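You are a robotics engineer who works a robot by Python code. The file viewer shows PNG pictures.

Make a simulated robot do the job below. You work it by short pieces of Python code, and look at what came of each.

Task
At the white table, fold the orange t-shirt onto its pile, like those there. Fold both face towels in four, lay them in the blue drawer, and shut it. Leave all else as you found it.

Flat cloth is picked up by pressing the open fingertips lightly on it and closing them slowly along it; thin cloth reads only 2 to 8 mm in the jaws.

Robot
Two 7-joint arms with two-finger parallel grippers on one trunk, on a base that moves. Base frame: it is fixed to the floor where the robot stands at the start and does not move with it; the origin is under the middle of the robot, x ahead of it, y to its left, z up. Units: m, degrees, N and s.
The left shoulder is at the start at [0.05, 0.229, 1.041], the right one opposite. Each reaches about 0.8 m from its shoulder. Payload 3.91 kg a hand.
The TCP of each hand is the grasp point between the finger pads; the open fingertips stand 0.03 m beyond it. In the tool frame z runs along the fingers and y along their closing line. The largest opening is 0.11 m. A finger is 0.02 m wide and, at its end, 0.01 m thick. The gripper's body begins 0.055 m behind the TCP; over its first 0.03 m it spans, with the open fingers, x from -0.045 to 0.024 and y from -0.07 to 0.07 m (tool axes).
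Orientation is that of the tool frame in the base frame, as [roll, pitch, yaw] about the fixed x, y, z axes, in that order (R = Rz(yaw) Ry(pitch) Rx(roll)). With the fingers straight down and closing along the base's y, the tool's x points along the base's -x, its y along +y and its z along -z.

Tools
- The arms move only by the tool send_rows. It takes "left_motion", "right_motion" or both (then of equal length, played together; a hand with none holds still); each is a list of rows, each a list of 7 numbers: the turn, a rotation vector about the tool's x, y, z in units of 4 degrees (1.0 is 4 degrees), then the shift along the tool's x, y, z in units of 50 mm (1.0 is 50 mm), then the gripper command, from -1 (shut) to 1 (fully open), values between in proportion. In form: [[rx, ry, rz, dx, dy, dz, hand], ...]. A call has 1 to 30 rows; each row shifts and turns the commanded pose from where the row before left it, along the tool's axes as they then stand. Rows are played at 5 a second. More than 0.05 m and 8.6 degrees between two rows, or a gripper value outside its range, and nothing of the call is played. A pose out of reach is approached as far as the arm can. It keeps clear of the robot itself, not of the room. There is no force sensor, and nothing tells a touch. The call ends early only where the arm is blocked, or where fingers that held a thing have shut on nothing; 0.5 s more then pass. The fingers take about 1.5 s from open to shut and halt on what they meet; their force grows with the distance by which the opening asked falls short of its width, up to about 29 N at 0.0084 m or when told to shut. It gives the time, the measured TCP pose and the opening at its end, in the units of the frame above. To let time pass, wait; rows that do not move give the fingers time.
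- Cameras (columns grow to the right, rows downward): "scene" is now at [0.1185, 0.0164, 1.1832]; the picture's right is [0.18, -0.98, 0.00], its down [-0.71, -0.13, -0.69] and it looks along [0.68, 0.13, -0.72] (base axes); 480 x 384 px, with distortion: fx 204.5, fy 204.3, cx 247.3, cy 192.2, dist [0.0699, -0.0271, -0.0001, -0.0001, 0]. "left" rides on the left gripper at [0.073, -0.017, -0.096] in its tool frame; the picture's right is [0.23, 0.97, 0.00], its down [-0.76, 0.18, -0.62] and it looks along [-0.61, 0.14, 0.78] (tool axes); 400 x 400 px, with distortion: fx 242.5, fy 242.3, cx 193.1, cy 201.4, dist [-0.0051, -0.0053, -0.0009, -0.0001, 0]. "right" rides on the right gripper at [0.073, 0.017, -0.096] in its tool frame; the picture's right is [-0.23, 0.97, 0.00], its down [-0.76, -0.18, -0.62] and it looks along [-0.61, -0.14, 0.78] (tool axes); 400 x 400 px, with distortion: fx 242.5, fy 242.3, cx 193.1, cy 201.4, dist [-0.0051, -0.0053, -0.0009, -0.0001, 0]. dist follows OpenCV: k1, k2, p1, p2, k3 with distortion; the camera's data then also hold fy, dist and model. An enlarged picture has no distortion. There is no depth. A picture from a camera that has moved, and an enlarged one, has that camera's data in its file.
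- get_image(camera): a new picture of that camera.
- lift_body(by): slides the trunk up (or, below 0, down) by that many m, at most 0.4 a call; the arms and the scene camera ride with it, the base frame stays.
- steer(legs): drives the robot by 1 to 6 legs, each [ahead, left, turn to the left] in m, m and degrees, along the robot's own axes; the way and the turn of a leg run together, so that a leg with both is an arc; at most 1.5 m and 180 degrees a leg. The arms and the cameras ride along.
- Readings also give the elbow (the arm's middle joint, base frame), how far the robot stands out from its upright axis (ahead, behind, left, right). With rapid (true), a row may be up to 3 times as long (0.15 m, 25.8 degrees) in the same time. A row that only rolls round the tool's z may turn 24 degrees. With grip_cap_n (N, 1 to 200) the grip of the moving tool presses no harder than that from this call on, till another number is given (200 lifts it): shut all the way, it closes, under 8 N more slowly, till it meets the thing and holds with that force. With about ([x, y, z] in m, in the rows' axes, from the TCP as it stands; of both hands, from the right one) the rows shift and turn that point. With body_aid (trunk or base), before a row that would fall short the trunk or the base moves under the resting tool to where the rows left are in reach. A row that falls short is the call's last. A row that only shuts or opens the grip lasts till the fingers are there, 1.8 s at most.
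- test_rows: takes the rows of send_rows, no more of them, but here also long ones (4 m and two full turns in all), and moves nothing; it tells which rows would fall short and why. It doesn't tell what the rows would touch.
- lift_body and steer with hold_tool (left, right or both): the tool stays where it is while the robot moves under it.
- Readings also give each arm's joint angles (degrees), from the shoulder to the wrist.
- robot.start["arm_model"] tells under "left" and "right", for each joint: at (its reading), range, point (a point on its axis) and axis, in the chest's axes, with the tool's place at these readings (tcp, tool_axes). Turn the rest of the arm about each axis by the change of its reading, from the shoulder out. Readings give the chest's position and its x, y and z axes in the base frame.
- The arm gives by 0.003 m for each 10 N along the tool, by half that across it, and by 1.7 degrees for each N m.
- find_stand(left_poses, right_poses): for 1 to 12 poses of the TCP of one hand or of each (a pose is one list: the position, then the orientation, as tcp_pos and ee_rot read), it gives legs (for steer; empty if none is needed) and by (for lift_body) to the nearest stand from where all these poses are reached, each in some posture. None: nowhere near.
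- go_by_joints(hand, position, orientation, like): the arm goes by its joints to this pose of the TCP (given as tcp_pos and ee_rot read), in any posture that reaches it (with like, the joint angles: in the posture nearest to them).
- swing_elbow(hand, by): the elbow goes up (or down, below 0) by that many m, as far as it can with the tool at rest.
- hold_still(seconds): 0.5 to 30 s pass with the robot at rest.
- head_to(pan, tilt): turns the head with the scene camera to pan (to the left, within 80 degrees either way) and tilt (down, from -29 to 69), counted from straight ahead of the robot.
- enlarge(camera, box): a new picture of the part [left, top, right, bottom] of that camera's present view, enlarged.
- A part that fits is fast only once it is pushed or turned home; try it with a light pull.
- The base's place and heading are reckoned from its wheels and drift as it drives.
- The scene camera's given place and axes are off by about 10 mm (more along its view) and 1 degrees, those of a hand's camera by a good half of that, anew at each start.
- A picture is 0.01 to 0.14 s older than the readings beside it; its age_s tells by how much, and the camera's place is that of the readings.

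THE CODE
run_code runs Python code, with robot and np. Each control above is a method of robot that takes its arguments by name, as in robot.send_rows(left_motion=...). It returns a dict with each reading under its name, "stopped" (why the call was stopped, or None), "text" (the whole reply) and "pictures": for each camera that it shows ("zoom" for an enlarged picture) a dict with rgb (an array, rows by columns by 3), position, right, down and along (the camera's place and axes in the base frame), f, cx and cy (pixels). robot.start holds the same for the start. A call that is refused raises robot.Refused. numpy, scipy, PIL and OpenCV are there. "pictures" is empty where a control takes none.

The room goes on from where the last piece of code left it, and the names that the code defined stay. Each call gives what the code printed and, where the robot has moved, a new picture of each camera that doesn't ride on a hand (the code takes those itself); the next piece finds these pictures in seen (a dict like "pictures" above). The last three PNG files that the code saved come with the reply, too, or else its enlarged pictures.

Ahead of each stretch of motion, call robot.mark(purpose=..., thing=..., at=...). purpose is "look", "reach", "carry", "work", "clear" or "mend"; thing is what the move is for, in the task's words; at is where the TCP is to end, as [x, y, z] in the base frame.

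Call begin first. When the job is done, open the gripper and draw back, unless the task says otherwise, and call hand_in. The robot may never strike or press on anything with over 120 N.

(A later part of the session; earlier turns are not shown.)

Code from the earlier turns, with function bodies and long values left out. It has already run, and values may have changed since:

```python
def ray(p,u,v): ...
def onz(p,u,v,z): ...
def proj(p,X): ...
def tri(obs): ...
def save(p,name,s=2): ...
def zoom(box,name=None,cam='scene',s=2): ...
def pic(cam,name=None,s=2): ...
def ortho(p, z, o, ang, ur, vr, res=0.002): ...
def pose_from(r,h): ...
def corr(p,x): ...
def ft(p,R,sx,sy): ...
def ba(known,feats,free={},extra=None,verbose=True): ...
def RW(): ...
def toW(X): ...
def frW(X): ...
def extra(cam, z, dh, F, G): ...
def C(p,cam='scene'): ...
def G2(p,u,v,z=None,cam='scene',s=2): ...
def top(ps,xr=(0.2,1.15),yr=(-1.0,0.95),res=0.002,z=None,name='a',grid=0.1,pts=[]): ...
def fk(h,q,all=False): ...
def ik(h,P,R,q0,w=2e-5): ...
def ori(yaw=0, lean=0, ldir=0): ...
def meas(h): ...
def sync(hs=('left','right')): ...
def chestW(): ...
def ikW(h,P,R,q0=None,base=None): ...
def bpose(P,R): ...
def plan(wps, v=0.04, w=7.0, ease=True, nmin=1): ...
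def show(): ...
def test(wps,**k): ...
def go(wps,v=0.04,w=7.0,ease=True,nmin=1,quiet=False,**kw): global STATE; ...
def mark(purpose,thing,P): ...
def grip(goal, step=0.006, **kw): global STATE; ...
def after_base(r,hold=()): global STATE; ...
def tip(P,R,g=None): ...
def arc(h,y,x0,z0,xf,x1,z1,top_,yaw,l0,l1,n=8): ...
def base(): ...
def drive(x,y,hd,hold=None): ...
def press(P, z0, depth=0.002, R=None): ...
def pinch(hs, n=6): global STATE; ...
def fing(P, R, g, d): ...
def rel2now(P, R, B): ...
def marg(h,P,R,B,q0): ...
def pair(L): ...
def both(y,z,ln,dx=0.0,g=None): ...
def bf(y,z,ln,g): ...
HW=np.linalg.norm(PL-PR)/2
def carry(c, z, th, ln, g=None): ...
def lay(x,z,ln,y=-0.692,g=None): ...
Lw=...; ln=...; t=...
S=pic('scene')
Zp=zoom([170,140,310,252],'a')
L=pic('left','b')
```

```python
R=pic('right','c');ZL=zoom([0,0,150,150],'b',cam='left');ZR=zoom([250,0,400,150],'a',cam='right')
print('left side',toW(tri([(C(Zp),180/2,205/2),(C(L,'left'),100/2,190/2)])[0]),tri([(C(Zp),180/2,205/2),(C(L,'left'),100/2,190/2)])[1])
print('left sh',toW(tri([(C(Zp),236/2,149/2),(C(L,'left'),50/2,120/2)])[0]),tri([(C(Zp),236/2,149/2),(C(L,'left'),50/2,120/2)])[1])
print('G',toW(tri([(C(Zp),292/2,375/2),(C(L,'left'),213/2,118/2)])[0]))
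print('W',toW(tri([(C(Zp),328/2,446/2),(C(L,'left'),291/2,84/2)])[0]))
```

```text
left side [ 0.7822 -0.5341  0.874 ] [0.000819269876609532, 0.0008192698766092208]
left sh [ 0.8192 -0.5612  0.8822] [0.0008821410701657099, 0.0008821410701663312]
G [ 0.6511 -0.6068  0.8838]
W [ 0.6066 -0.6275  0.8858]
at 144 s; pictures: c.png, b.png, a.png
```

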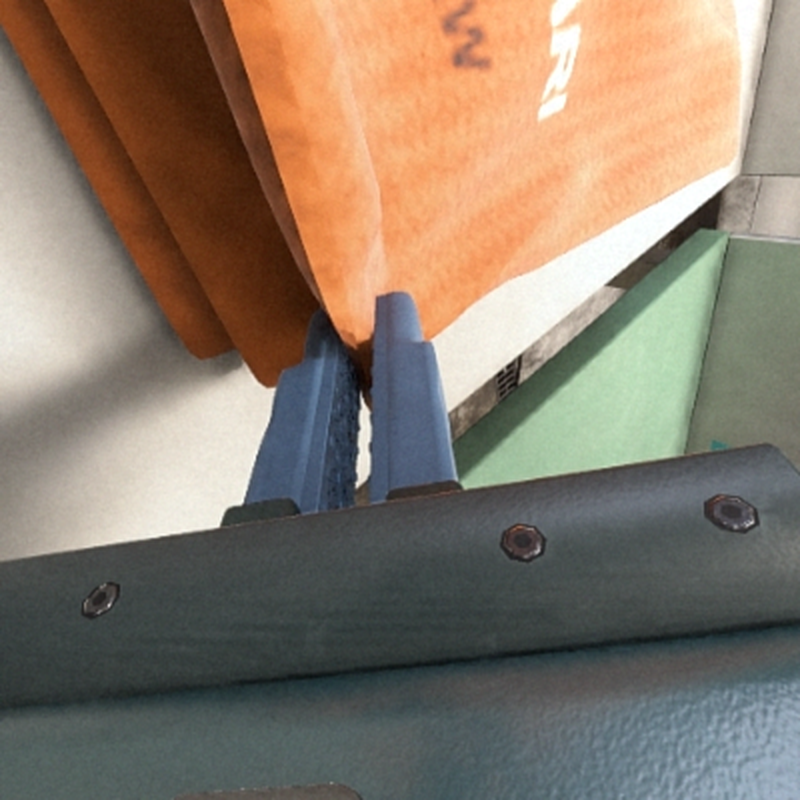

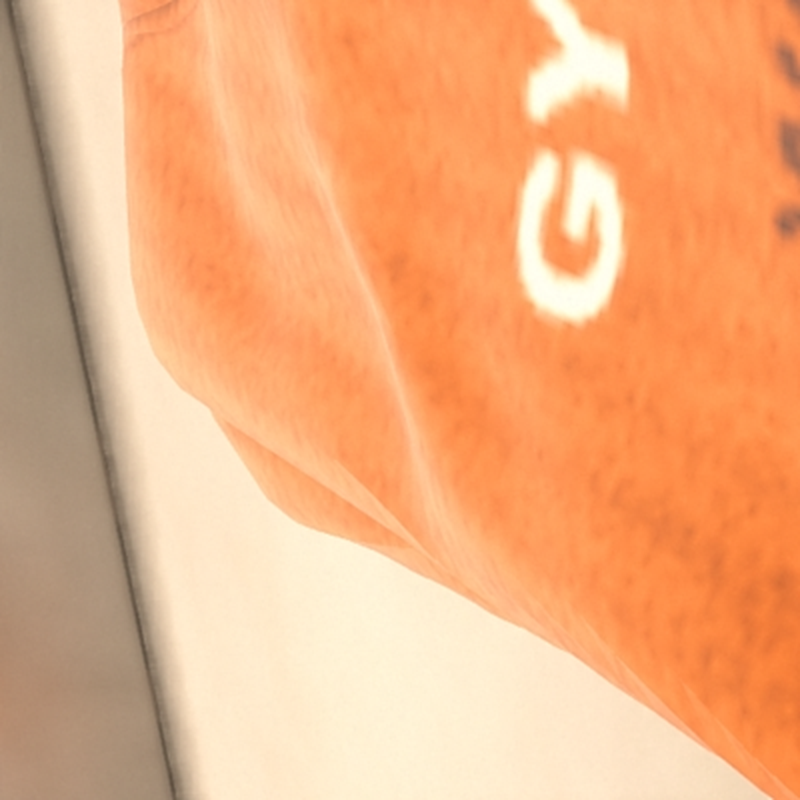

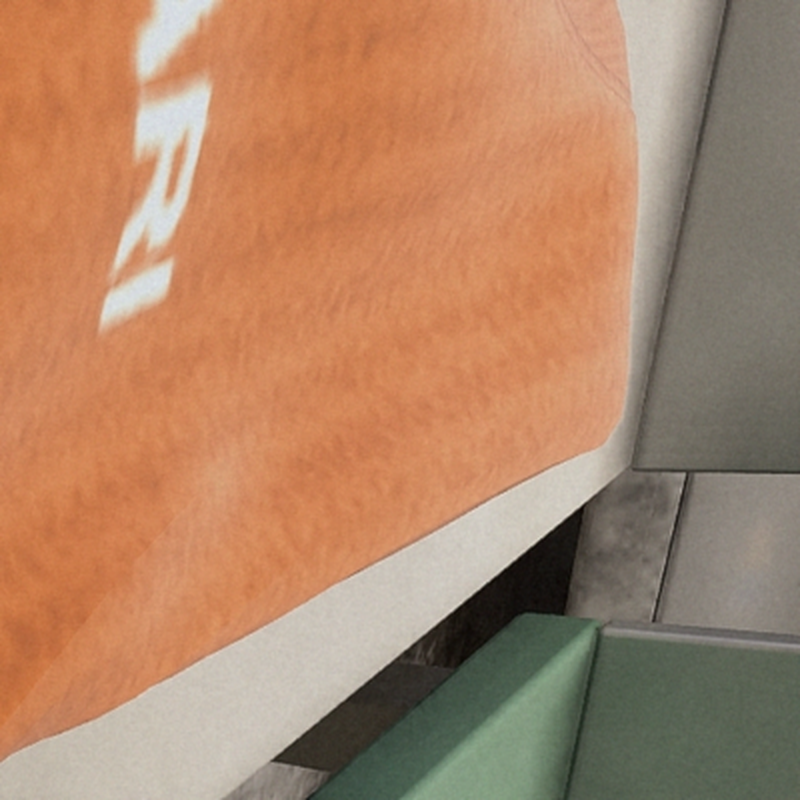

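```python
print('right sh',toW(tri([(C(Zp),748/2,147/2),(C(R,'right'),734/2,168/2)])[0]),'I',toW(tri([(C(Zp),645/2,398/2),(C(R,'right'),539/2,122/2)])[0]))
wp=pair([lay(0.527,0.876,42)])
go(wp,v=0.012,ease=False,nmin=2)
mark('clear','orange t-shirt on its pile',[0.42,-0.57,0.96])
wp=pair([lay(0.526,0.877,42,g=0.03),lay(0.49,0.885,38,g=0.034),lay(0.46,0.93,25,g=0.05)])
t=test(wp,v=0.015)
if 'every row' in t: go(wp,v=0.015)
S=pic('scene');Zp=zoom([170,140,310,252],'a');L=pic('left','b');R=pic('right','c')
```

```text
right sh [ 0.8107 -0.8465  0.8914] I [ 0.6369 -0.7768  0.883 ]
left at [ 0.5069 -0.5769  0.8997] err [-0.  -0.1  0.4] rot err 0.4 gap 0.0073 q [78.5, 32.2, -122.7, 123.9, -163.9, 79.7, 26.3] elb [ 0.4226 -0.3119  1.1761]
right at [ 0.5074 -0.8073  0.8987] err [ 0.4 -0.1  0.4] rot err 0.4 gap 0.0073 q [80.6, 31.7, -125.0, 123.6, -164.0, 77.1, 26.2] elb [ 0.415  -1.0693  1.1849]
t 145.3 chest [ 0.1035 -0.6868  1.2408] stopped None
9 rows: every row is in reach
left at [ 0.446  -0.5767  0.9581] err [-1.3  0.1 -0.1] rot err 0.2 gap 0.0511 q [86.9, 36.2, -114.3, 136.3, -135.8, 81.5, 19.7] elb [ 0.4187 -0.2938  1.2191]
right at [ 0.4466 -0.8073  0.9572] err [-0.7 -0.1  0. ] rot err 0.2 gap 0.0508 q [89.2, 36.0, -116.7, 135.8, -135.6, 78.6, 18.9] elb [ 0.4086 -1.0887  1.229 ]
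t 148.6 chest [ 0.1033 -0.6869  1.2414] stopped None
at 149 s; pictures: scene, a.png, b.png, c.png
```

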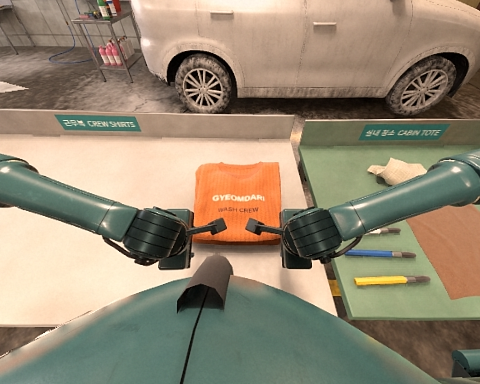

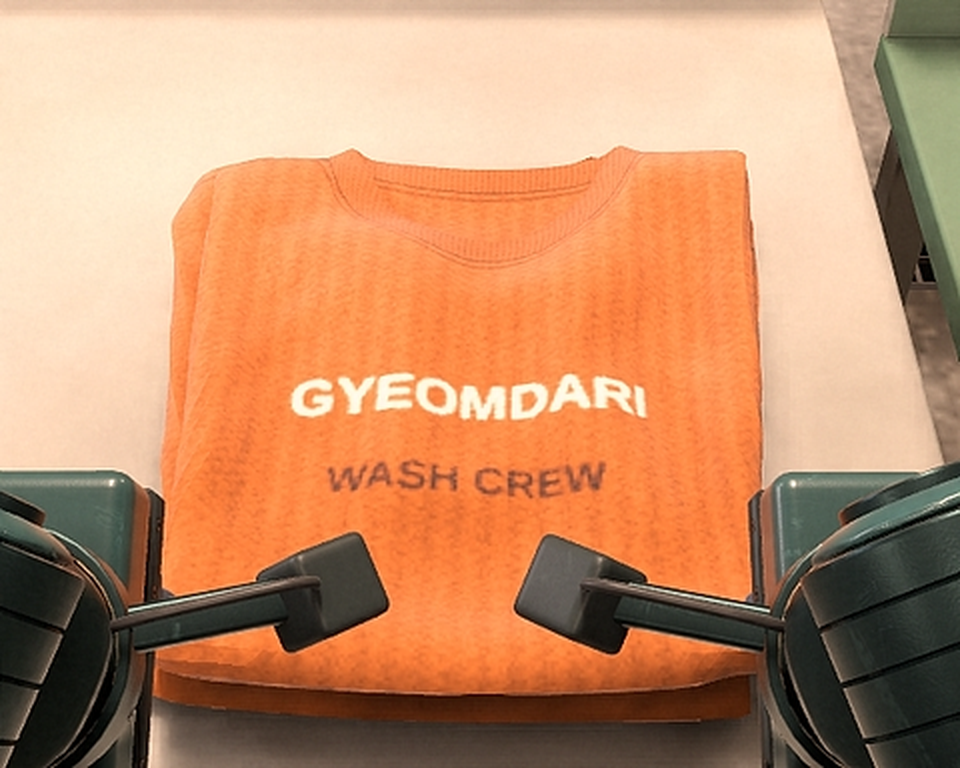

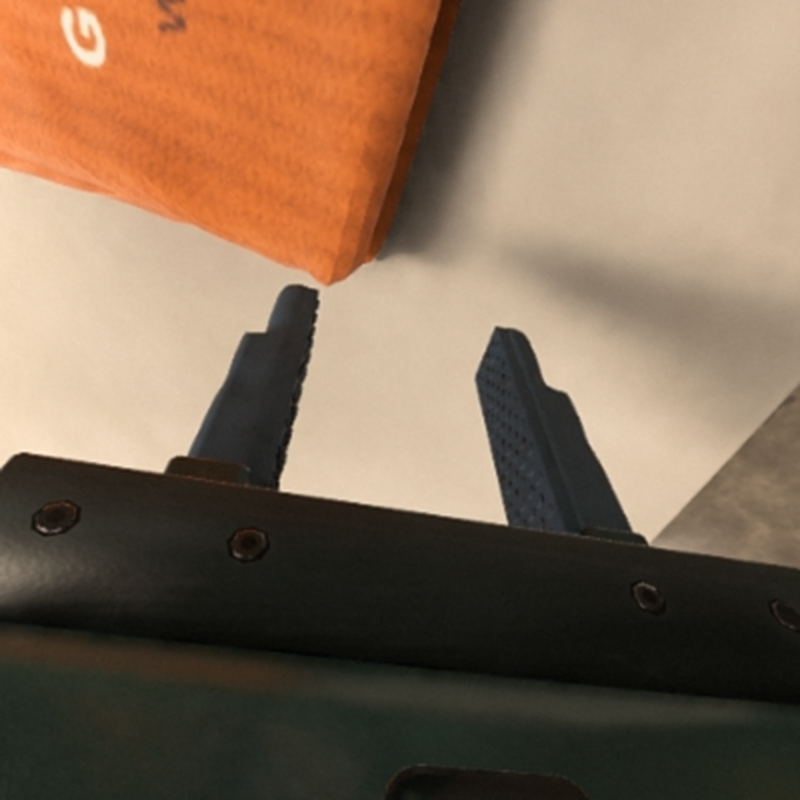

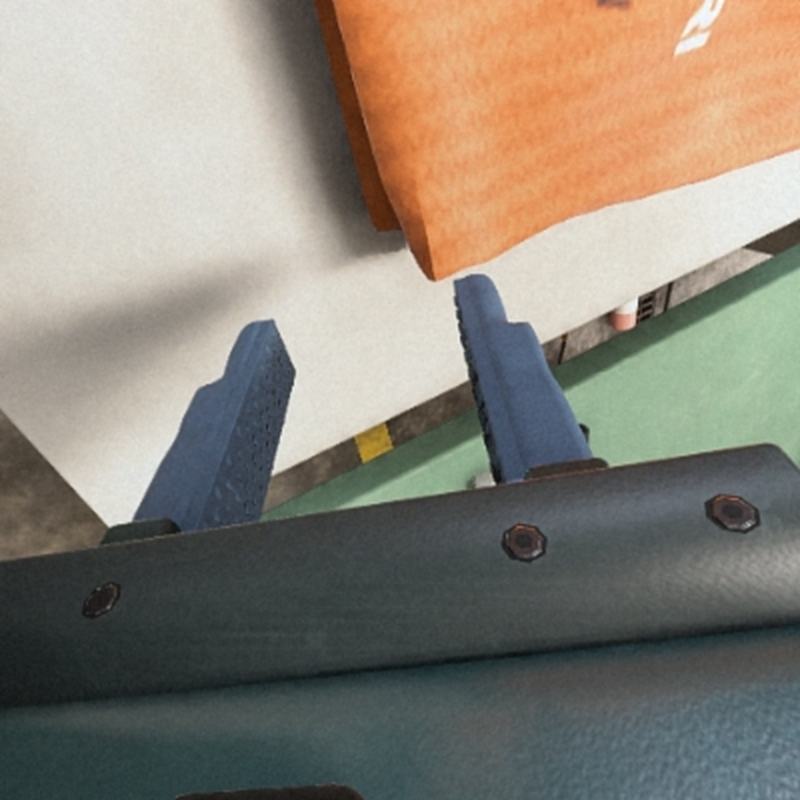

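```python
mark('clear','orange t-shirt on its pile',[0.48,-0.40,1.0])
wp={'left':[([0.45,-0.50,0.99],ori(45,8),0.06),([0.50,-0.40,1.0],ori(0),0.06)],'right':[([0.45,-0.88,0.99],ori(-45,8),0.06),([0.50,-0.97,1.0],ori(0),0.06)]}
t=test(wp)
if 'every row' in t: go(wp)
S=pic('scene');Zp=zoom([170,140,310,252]);L=pic('left','b');R=pic('right','c');_=top([S,Zp],res=0.0007,name='a',xr=(0.4,0.95),yr=(-0.95,-0.45),z=0.878,grid=0.05)
```

```text
15 rows: every row is in reach
left at [ 0.4999 -0.4001  1.0002] err [-0.1 -0.1  0.2] rot err 0.3 gap 0.0609 q [108.4, 64.4, -121.8, 117.1, -89.5, 73.0, -128.8] elb [ 0.3048 -0.1887  1.2781]
right at [ 0.4995 -0.9706  1.0002] err [-0.5 -0.6  0.2] rot err 0.2 gap 0.0602 q [108.1, 61.2, -121.7, 116.2, -89.2, 72.0, -128.3] elb [ 0.3062 -1.1826  1.2819]
t 152.1 chest [ 0.1032 -0.687   1.2407] stopped None
at 152 s; pictures: scene, b.png, c.png, a.png
```

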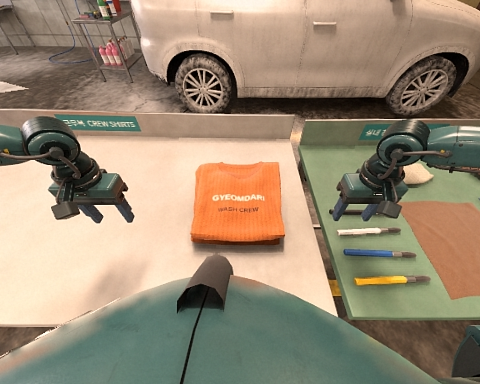

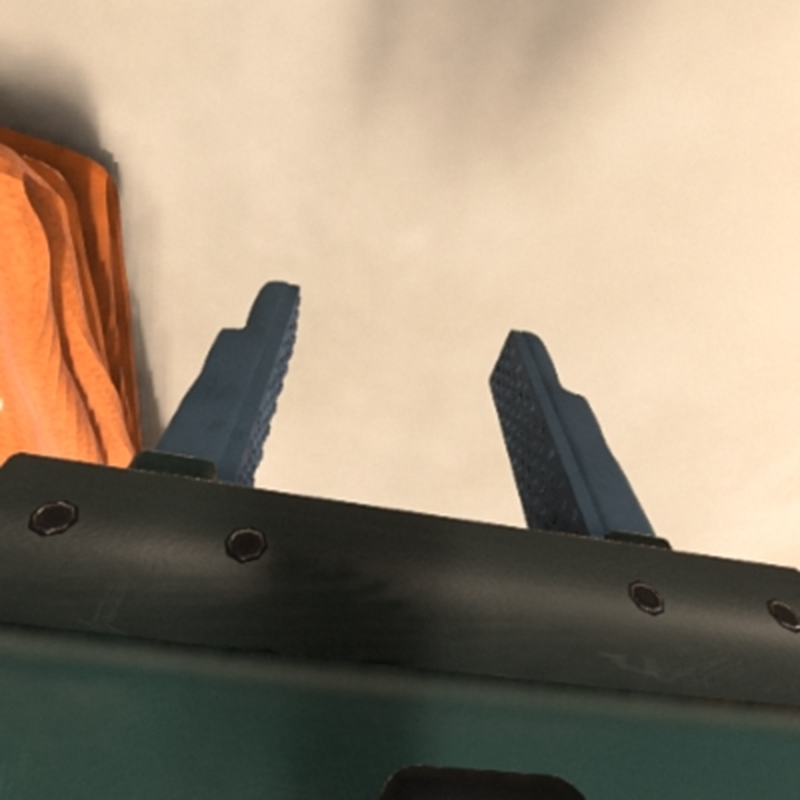

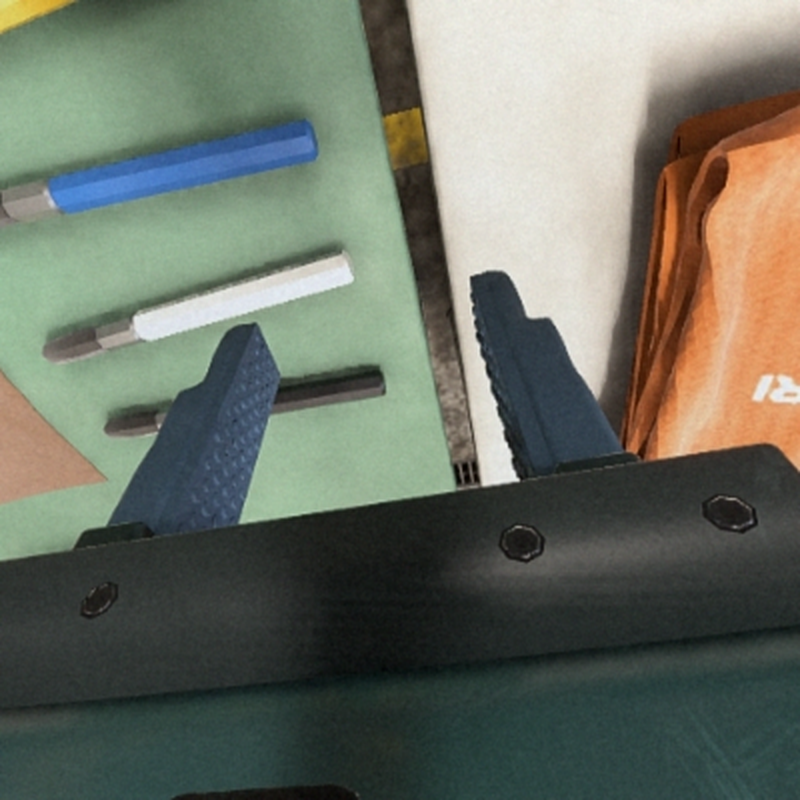

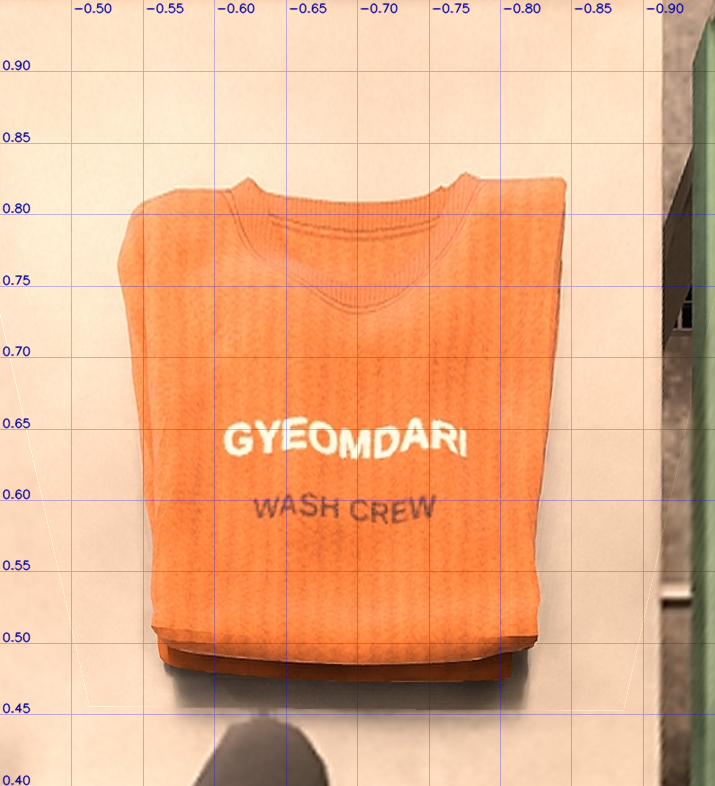

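```python
mark('reach','face towels',[0.5,0.55,1.0])
drive(0.03,0.33,0.0)
S=pic('scene','a');Zt=zoom([70,110,230,238],'b');L=pic('left','c')
```

```text
left at [0.4191 0.6121 1.0002] err [0. 0. 0.] rot err 0.0 gap 0.0609 q [108.4, 64.4, -121.8, 117.1, -89.6, 73.0, -128.7] elb [0.2215 0.8216 1.278 ]
right at [0.4269 0.0421 1.0004] err [0. 0. 0.] rot err 0.0 gap 0.0602 q [108.1, 61.1, -121.7, 116.1, -89.1, 72.0, -128.4] elb [ 0.2362 -0.1726  1.2819]
t 161.2 chest [0.0266 0.3199 1.2405] stopped None
[0.2452, -0.0021, -24.5] [-0.461, 0.042]
base (np.float64(0.026458344382527414), np.float64(0.3217412718513675), np.float64(0.0))
at 161 s; pictures: scene, a.png, b.png, c.png
```

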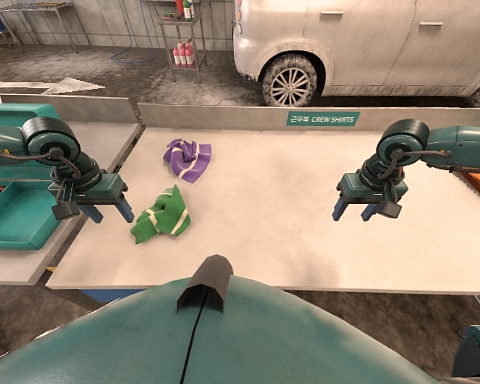

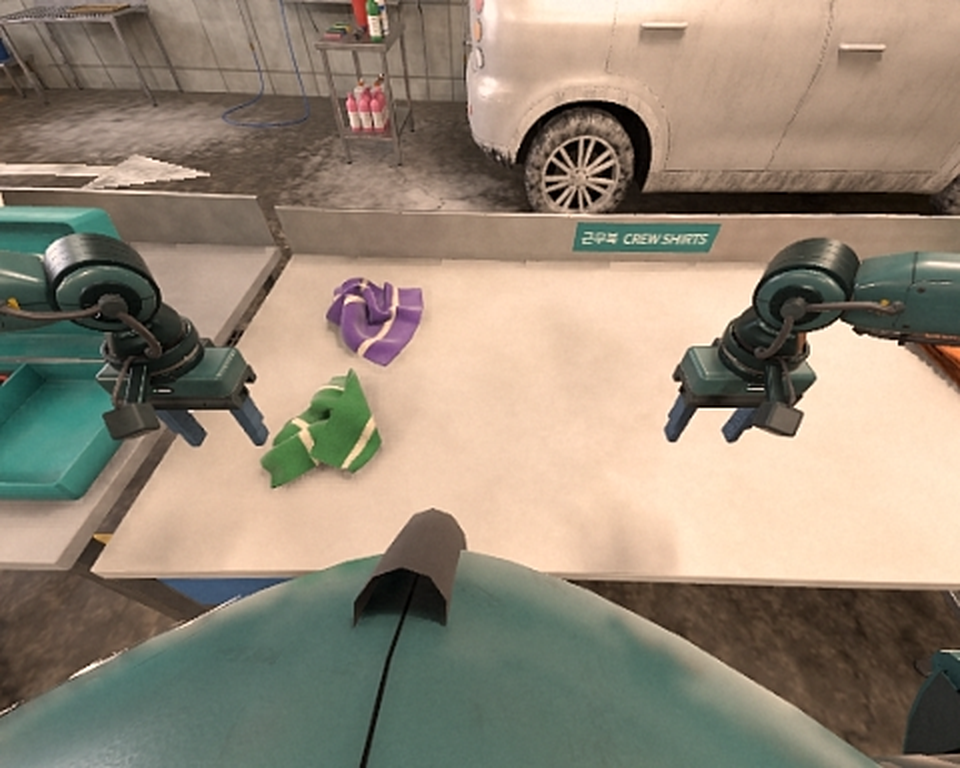

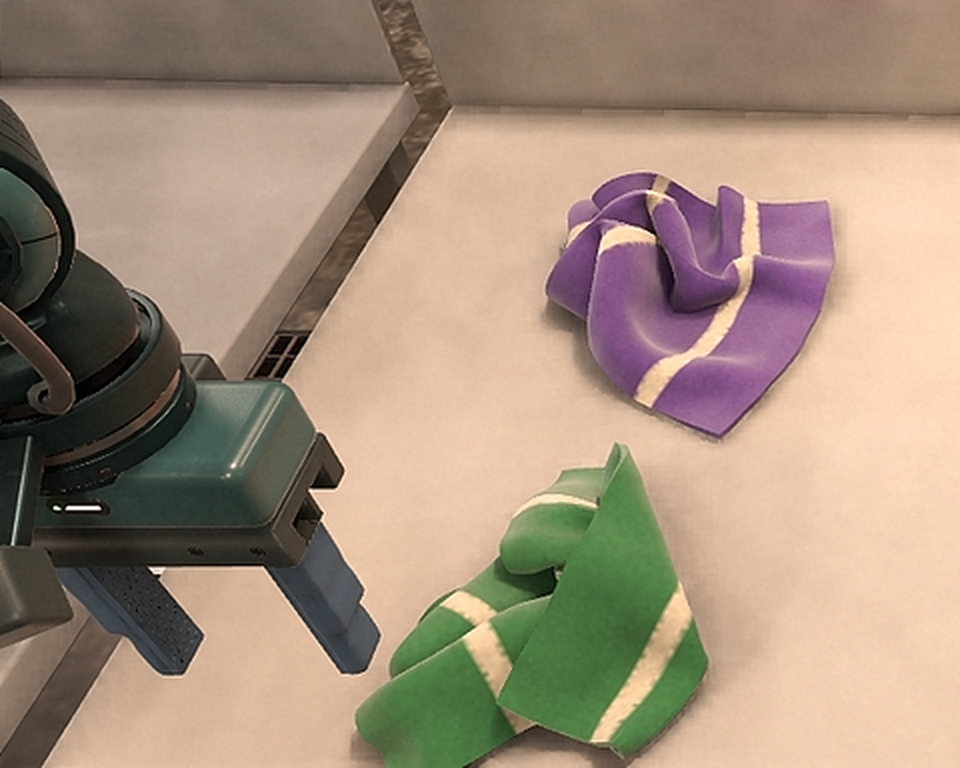

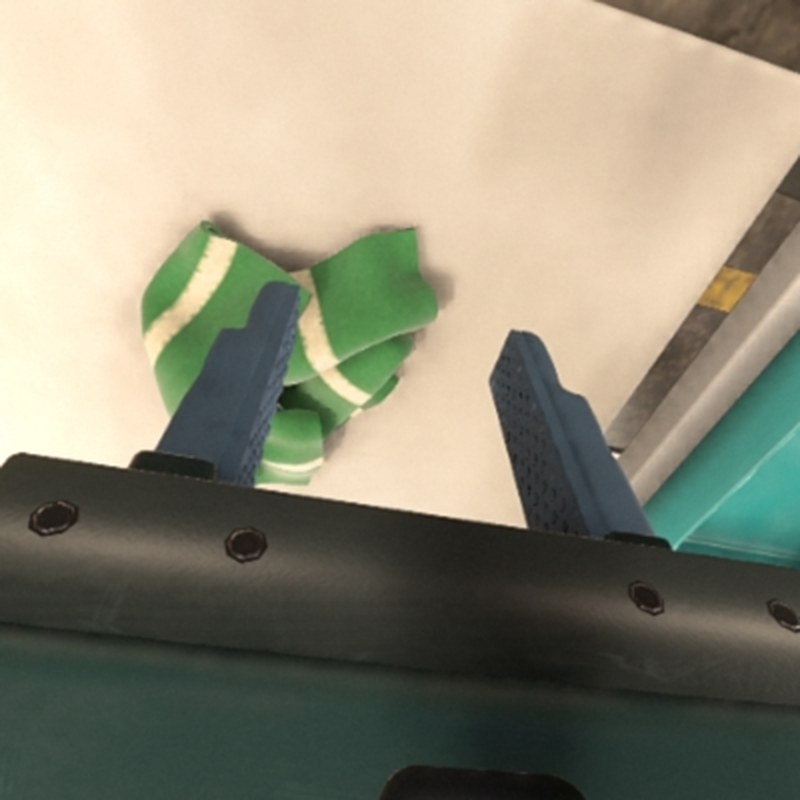

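```python
S7,L7=S,L
Zg=zoom([120,175,205,250],'a');Zv=zoom([150,128,222,190],'b');ZLg=zoom([60,100,230,260],'c',cam='left')
print('edge',G2(S,92,571,0.815),G2(S,940,584,0.815),G2(Zt,452,106,0.815),G2(L,598,0,0.815,'left'),G2(L,799,72,0.815,'left'),G2(L,799,158,0.815,'left'))
```

```text
edge [0.3181 0.8117 0.815 ] [ 0.3049 -0.2911  0.815 ] [1.0784 0.7991 0.815 ] [0.3172 0.6791 0.815 ] [0.3181 0.7863 0.815 ] [0.3504 0.8138 0.815 ]
at 161 s; pictures: a.png, b.png, c.png
```

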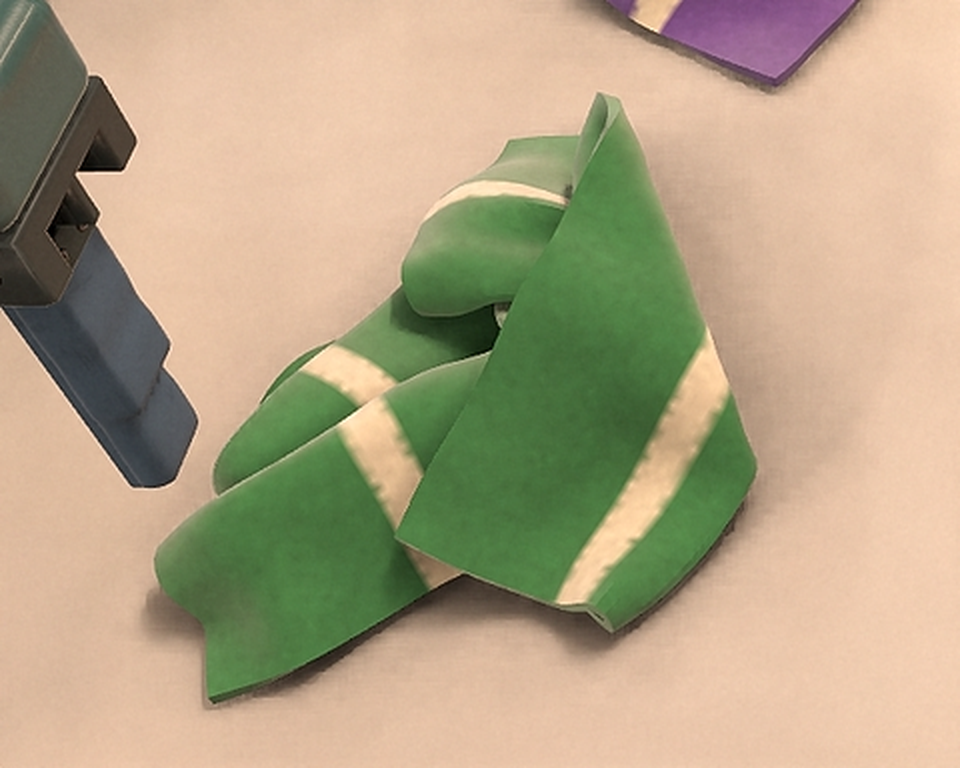

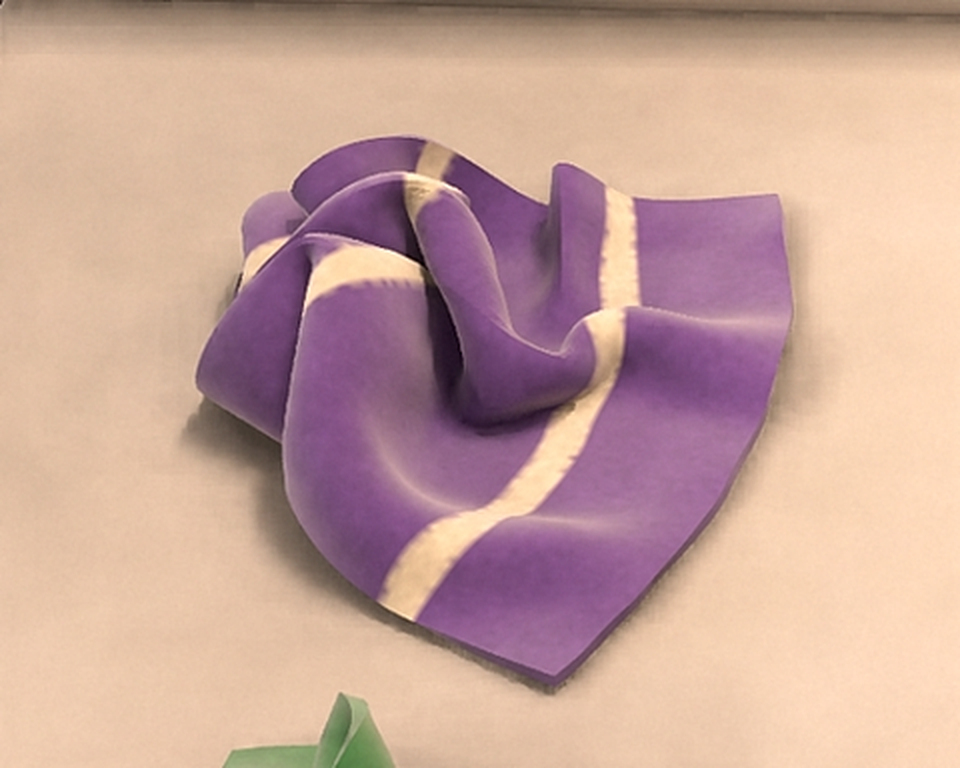

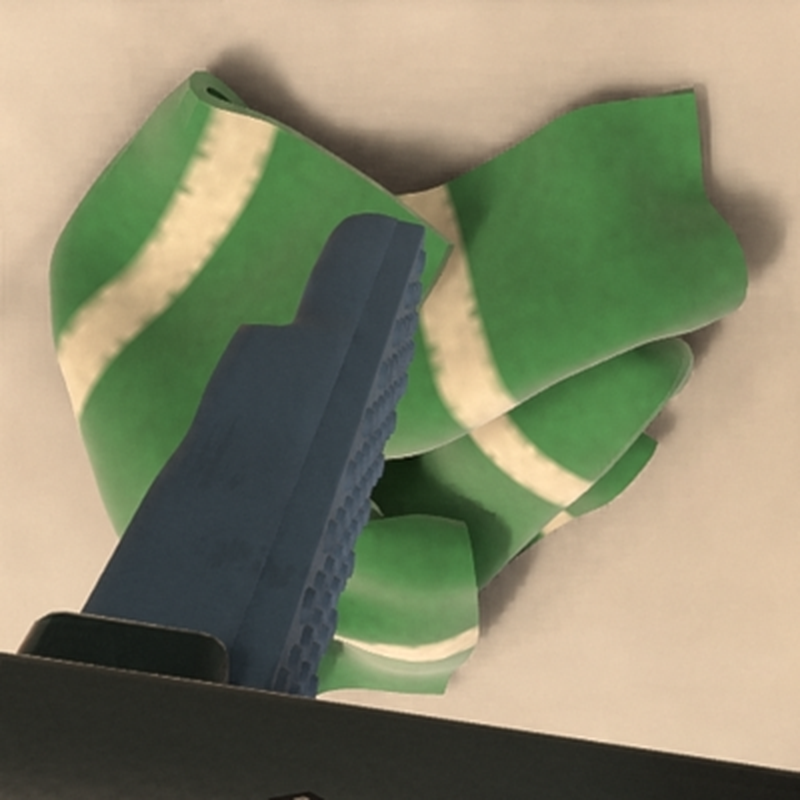

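```python
def T2(a,b):
    X,e=tri([(C(a[0],a[3] if len(a)>3 else 'scene'),a[1]/2,a[2]/2),(C(b[0],b[3] if len(b)>3 else 'scene'),b[1]/2,b[2]/2)]);return toW(X),round(max(e),4)
for n,a,b in [('A',(210,697),(693,92)),('B',(398,538),(452,246)),('fold',(612,628),(195,74)),('s2 out',(556,601),(279,127)),('s2 in',(590,603),(217,110)),('s1 out',(428,588),(447,184)),('right pt',(756,468),(52,268)),('Aleft',(205,625),(702,195)),('far corner',(508,141),(445,693)),('s1top',(340,430),(512,402)),('s2top',(706,328),(78,412))]:
    print(n,*T2((Zg,*a),(ZLg,*b,'left')))
print('purple',G2(Zv,555,678,0.82),G2(Zv,778,195,0.82),G2(Zv,418,620,0.82),G2(Zv,380,600,0.82))
_=top([S7,Zt,Zg,Zv],res=0.0007,name='a',xr=(0.3,1.05),yr=(0.3,0.85),z=0.83,grid=0.05)
_=top([(L7,'left'),(ZLg,'left')],res=0.0004,name='b',xr=(0.38,0.70),yr=(0.45,0.75),z=0.83,grid=0.02)
```

```text
A [0.4321 0.6263 0.8208] 0.001
B [0.4744 0.577  0.8421] 0.0013
fold [0.4535 0.5117 0.8261] 0.0014
s2 out [0.4625 0.531  0.8253] 0.0008
s2 in [0.4588 0.5183 0.8314] 0.0013
s1 out [0.4682 0.5722 0.8226] 0.0008
right pt [0.5094 0.4778 0.8305] 0.0022
Aleft [0.4555 0.6352 0.8225] 0.0013
far corner [0.6566 0.5971 0.8196] 0.0007
s1top [0.5035 0.5982 0.858 ] 0.002
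s2top [0.5364 0.493  0.8603] 0.0026
purple [0.6881 0.5044 0.82  ] [0.9433 0.4642 0.82  ] [0.7131 0.5521 0.82  ] [0.7219 0.566  0.82  ]
at 161 s; pictures: a.png, b.png
```

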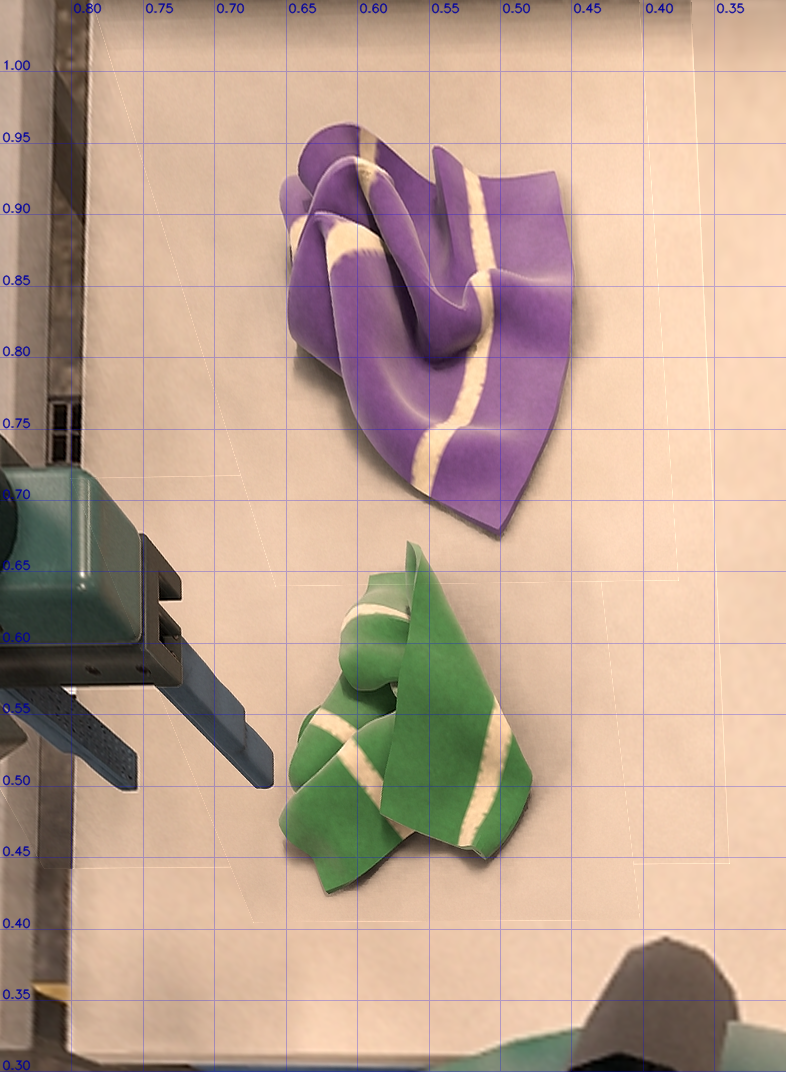

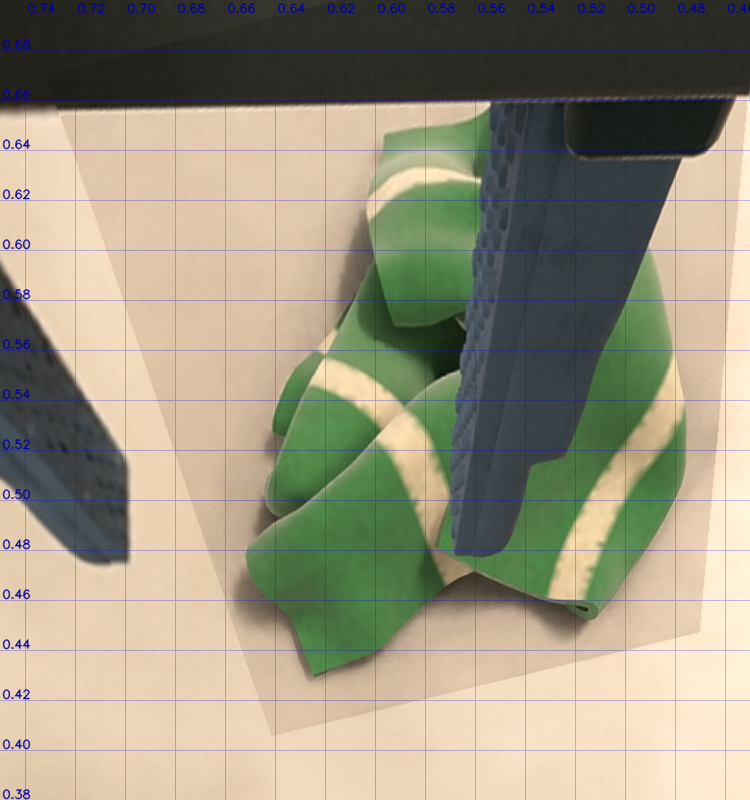

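```python
A=np.array([0.4321,0.6263]);uD=np.array([np.cos(np.radians(24)),np.sin(np.radians(24))]);uB=np.array([uD[1],-uD[0]])
PL=A+uD*(0.010+0.021)+uB*0.014;print(PL)
mark('reach','green face towel: corner',[*PL,0.85])
wp={'left':[([PL[0]-0.005,PL[1],0.95],ori(85),0.045),([*PL,0.895],ori(114),0.042)]}
t=test(wp,w=8)
if 'every row' in t: go(wp,w=8)
L=pic('left','b');_=top([(L,'left')],res=0.0004,name='c',xr=(0.38,0.58),yr=(0.5,0.72),z=0.821,grid=0.02,pts=[PL+0.021*uD,PL-0.021*uD])
```

```text
[0.4661 0.6261]
16 rows: every row is in reach
left at [0.4661 0.6259 0.8949] err [-0.  -0.2 -0.1] rot err 0.2 gap 0.0427 q [93.0, 54.8, -123.5, 99.0, -93.2, 58.9, -21.6] elb [0.2697 0.7933 1.24  ]
right at [0.4269 0.0422 1.0004] err [0.  0.1 0. ] rot err 0.0 gap 0.0602 q [108.0, 61.1, -121.7, 116.1, -89.2, 72.0, -128.4] elb [ 0.2372 -0.1725  1.2821]
t 164.8 chest [0.0267 0.3202 1.2412] stopped None
at 165 s; pictures: scene, b.png, c.png
```

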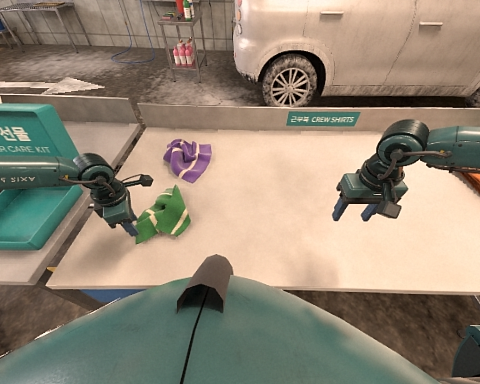

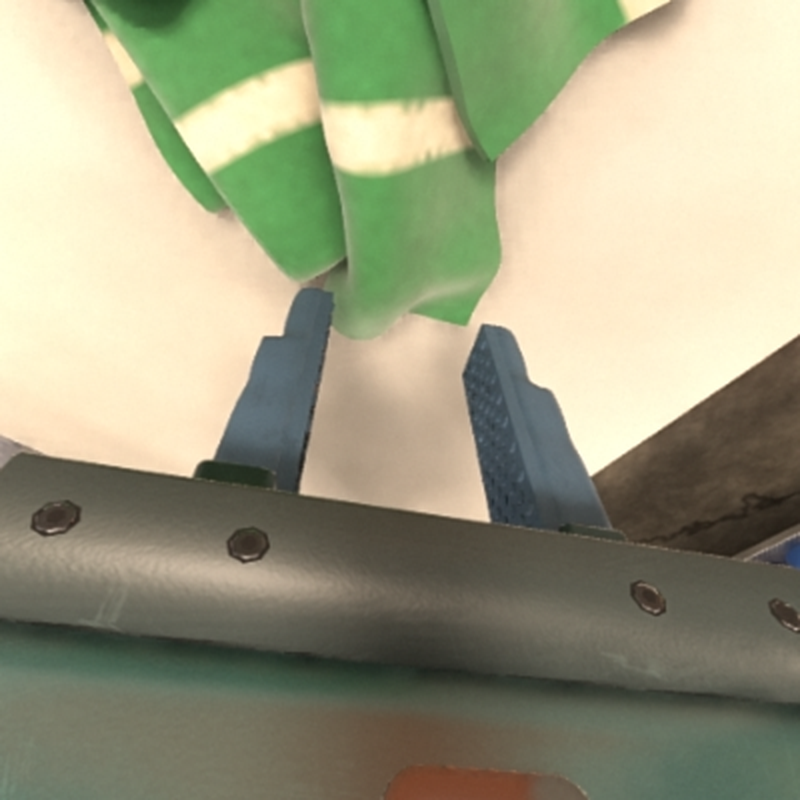

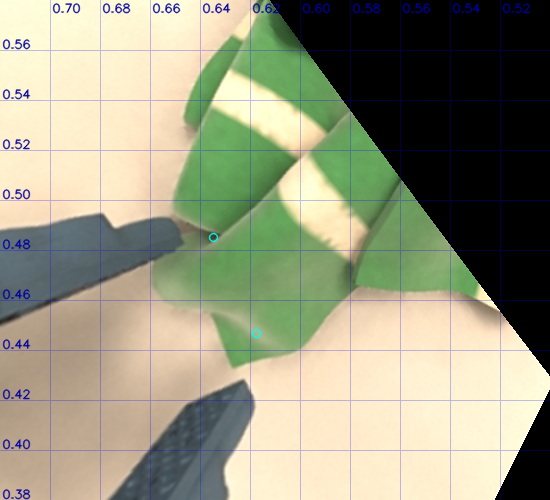

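```python
A=np.array([0.4333,0.6268]);PL=A+uD*0.022+uB*0.013;print(PL)
go({'left':[([*PL,0.875],None,0.032)]},v=0.02,quiet=True)
press({'left':PL},{'left':0.851})
pic('left','a')
pinch(['left'],n=2)
L=pic('left','b');zoom([100,170,210,258],'c')
```

```text
[0.4587 0.6239]
{'left': (np.float64(0.8553), np.float64(0.0043))}
{'left': (np.float64(0.8556), np.float64(0.0023))}
left at [0.4595 0.6234 0.856 ] err [ 0.8 -0.5  2.7] rot err 0.5 gap 0.0059 q [87.6, 52.9, -124.1, 96.7, -96.9, 54.0, -19.4] elb [0.2761 0.786  1.222 ]
right at [0.4269 0.0419 1.0003] err [-0.  -0.2 -0.1] rot err 0.0 gap 0.0602 q [108.0, 61.1, -121.7, 116.1, -89.2, 72.0, -128.4] elb [ 0.2372 -0.1721  1.282 ]
t 173.6 chest [0.0264 0.3196 1.241 ] stopped None
at 174 s; pictures: scene, a.png, b.png, c.png
```

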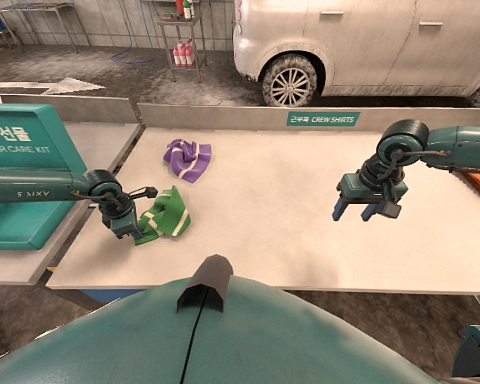

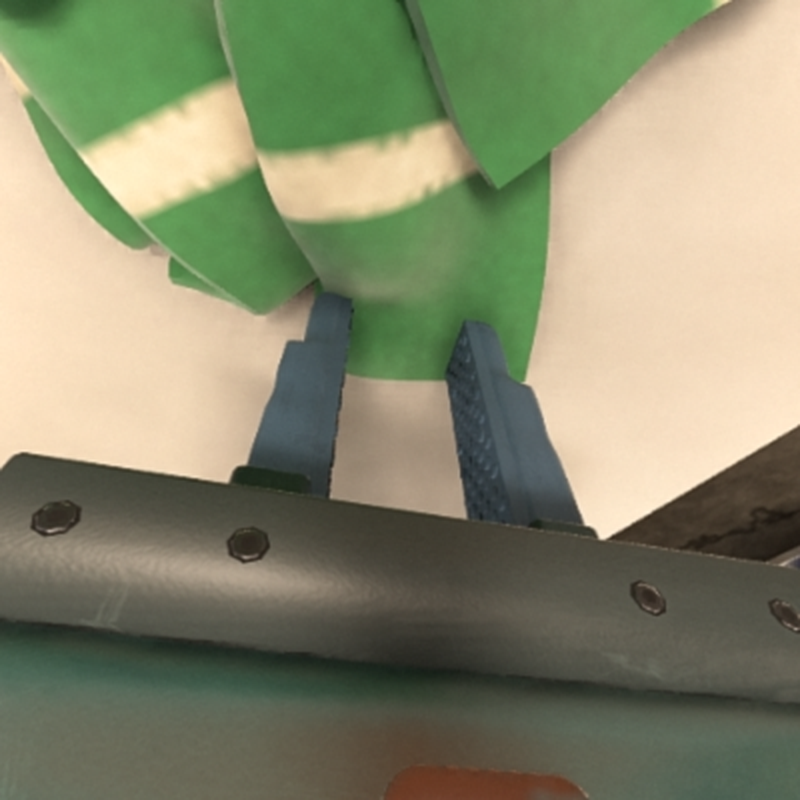

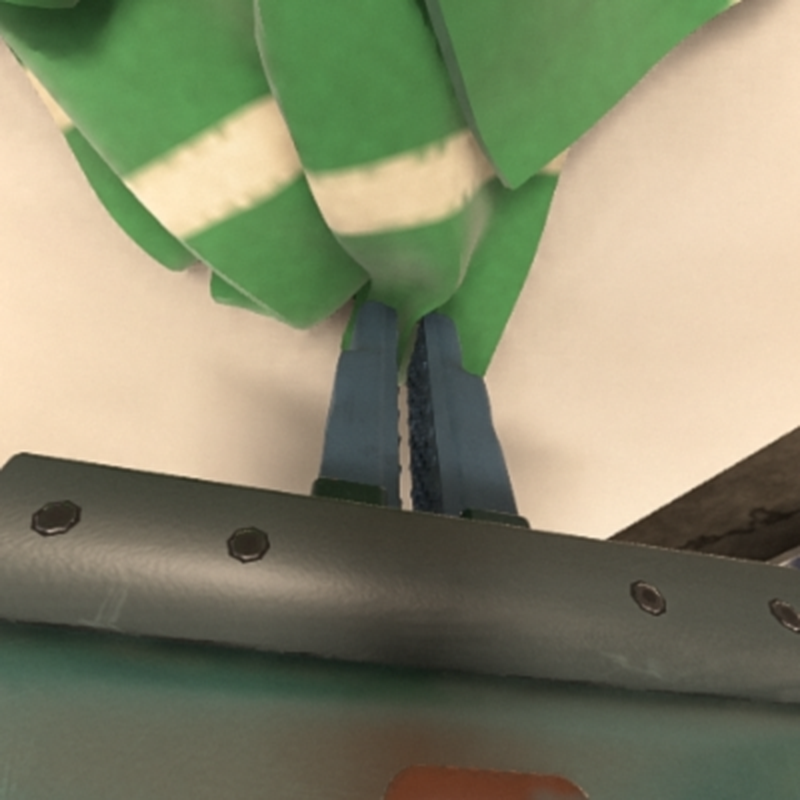

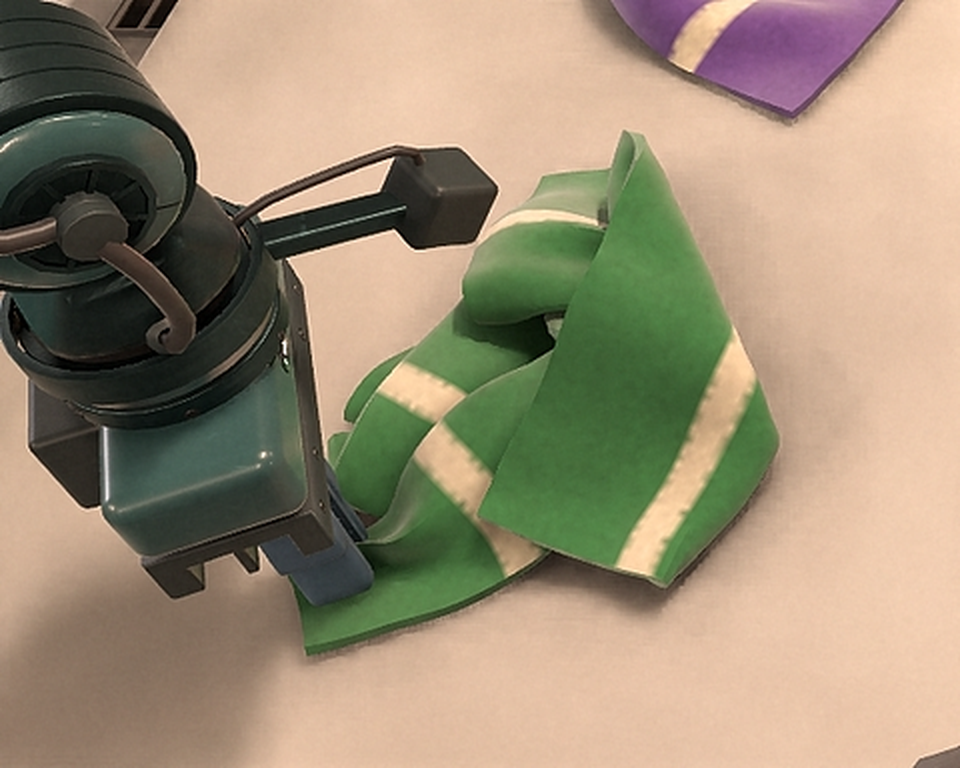

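```python
mark('work','green face towel: lift to open it out',[0.54,0.47,1.22])
wp={'left':[([0.47,0.615,0.92],ori(114)),([0.50,0.56,1.08],ori(104,8)),tip([0.55,0.47,1.20],ori(90,22))]}
t=test(wp,v=0.03)
if 'every row' in t: go(wp,v=0.03)
S=pic('scene','a');Zt=zoom([100,70,280,230],'b');L=pic('left','c')
```

```text
16 rows: every row is in reach
left at [0.5392 0.4703 1.2276] err [ 0.5  0.3 -0.2] rot err 0.2 gap 0.0042 q [122.2, 36.4, -102.6, 97.6, -82.6, 82.7, -30.1] elb [0.2999 0.7169 1.3751]
right at [0.4268 0.0424 1.0001] err [-0.   0.3 -0.3] rot err 0.0 gap 0.0602 q [108.2, 61.2, -121.6, 116.2, -89.1, 72.1, -128.4] elb [ 0.2362 -0.1728  1.281 ]
t 177.4 chest [0.0269 0.3202 1.2399] stopped None
at 180 s; pictures: scene, a.png, b.png, c.png
```

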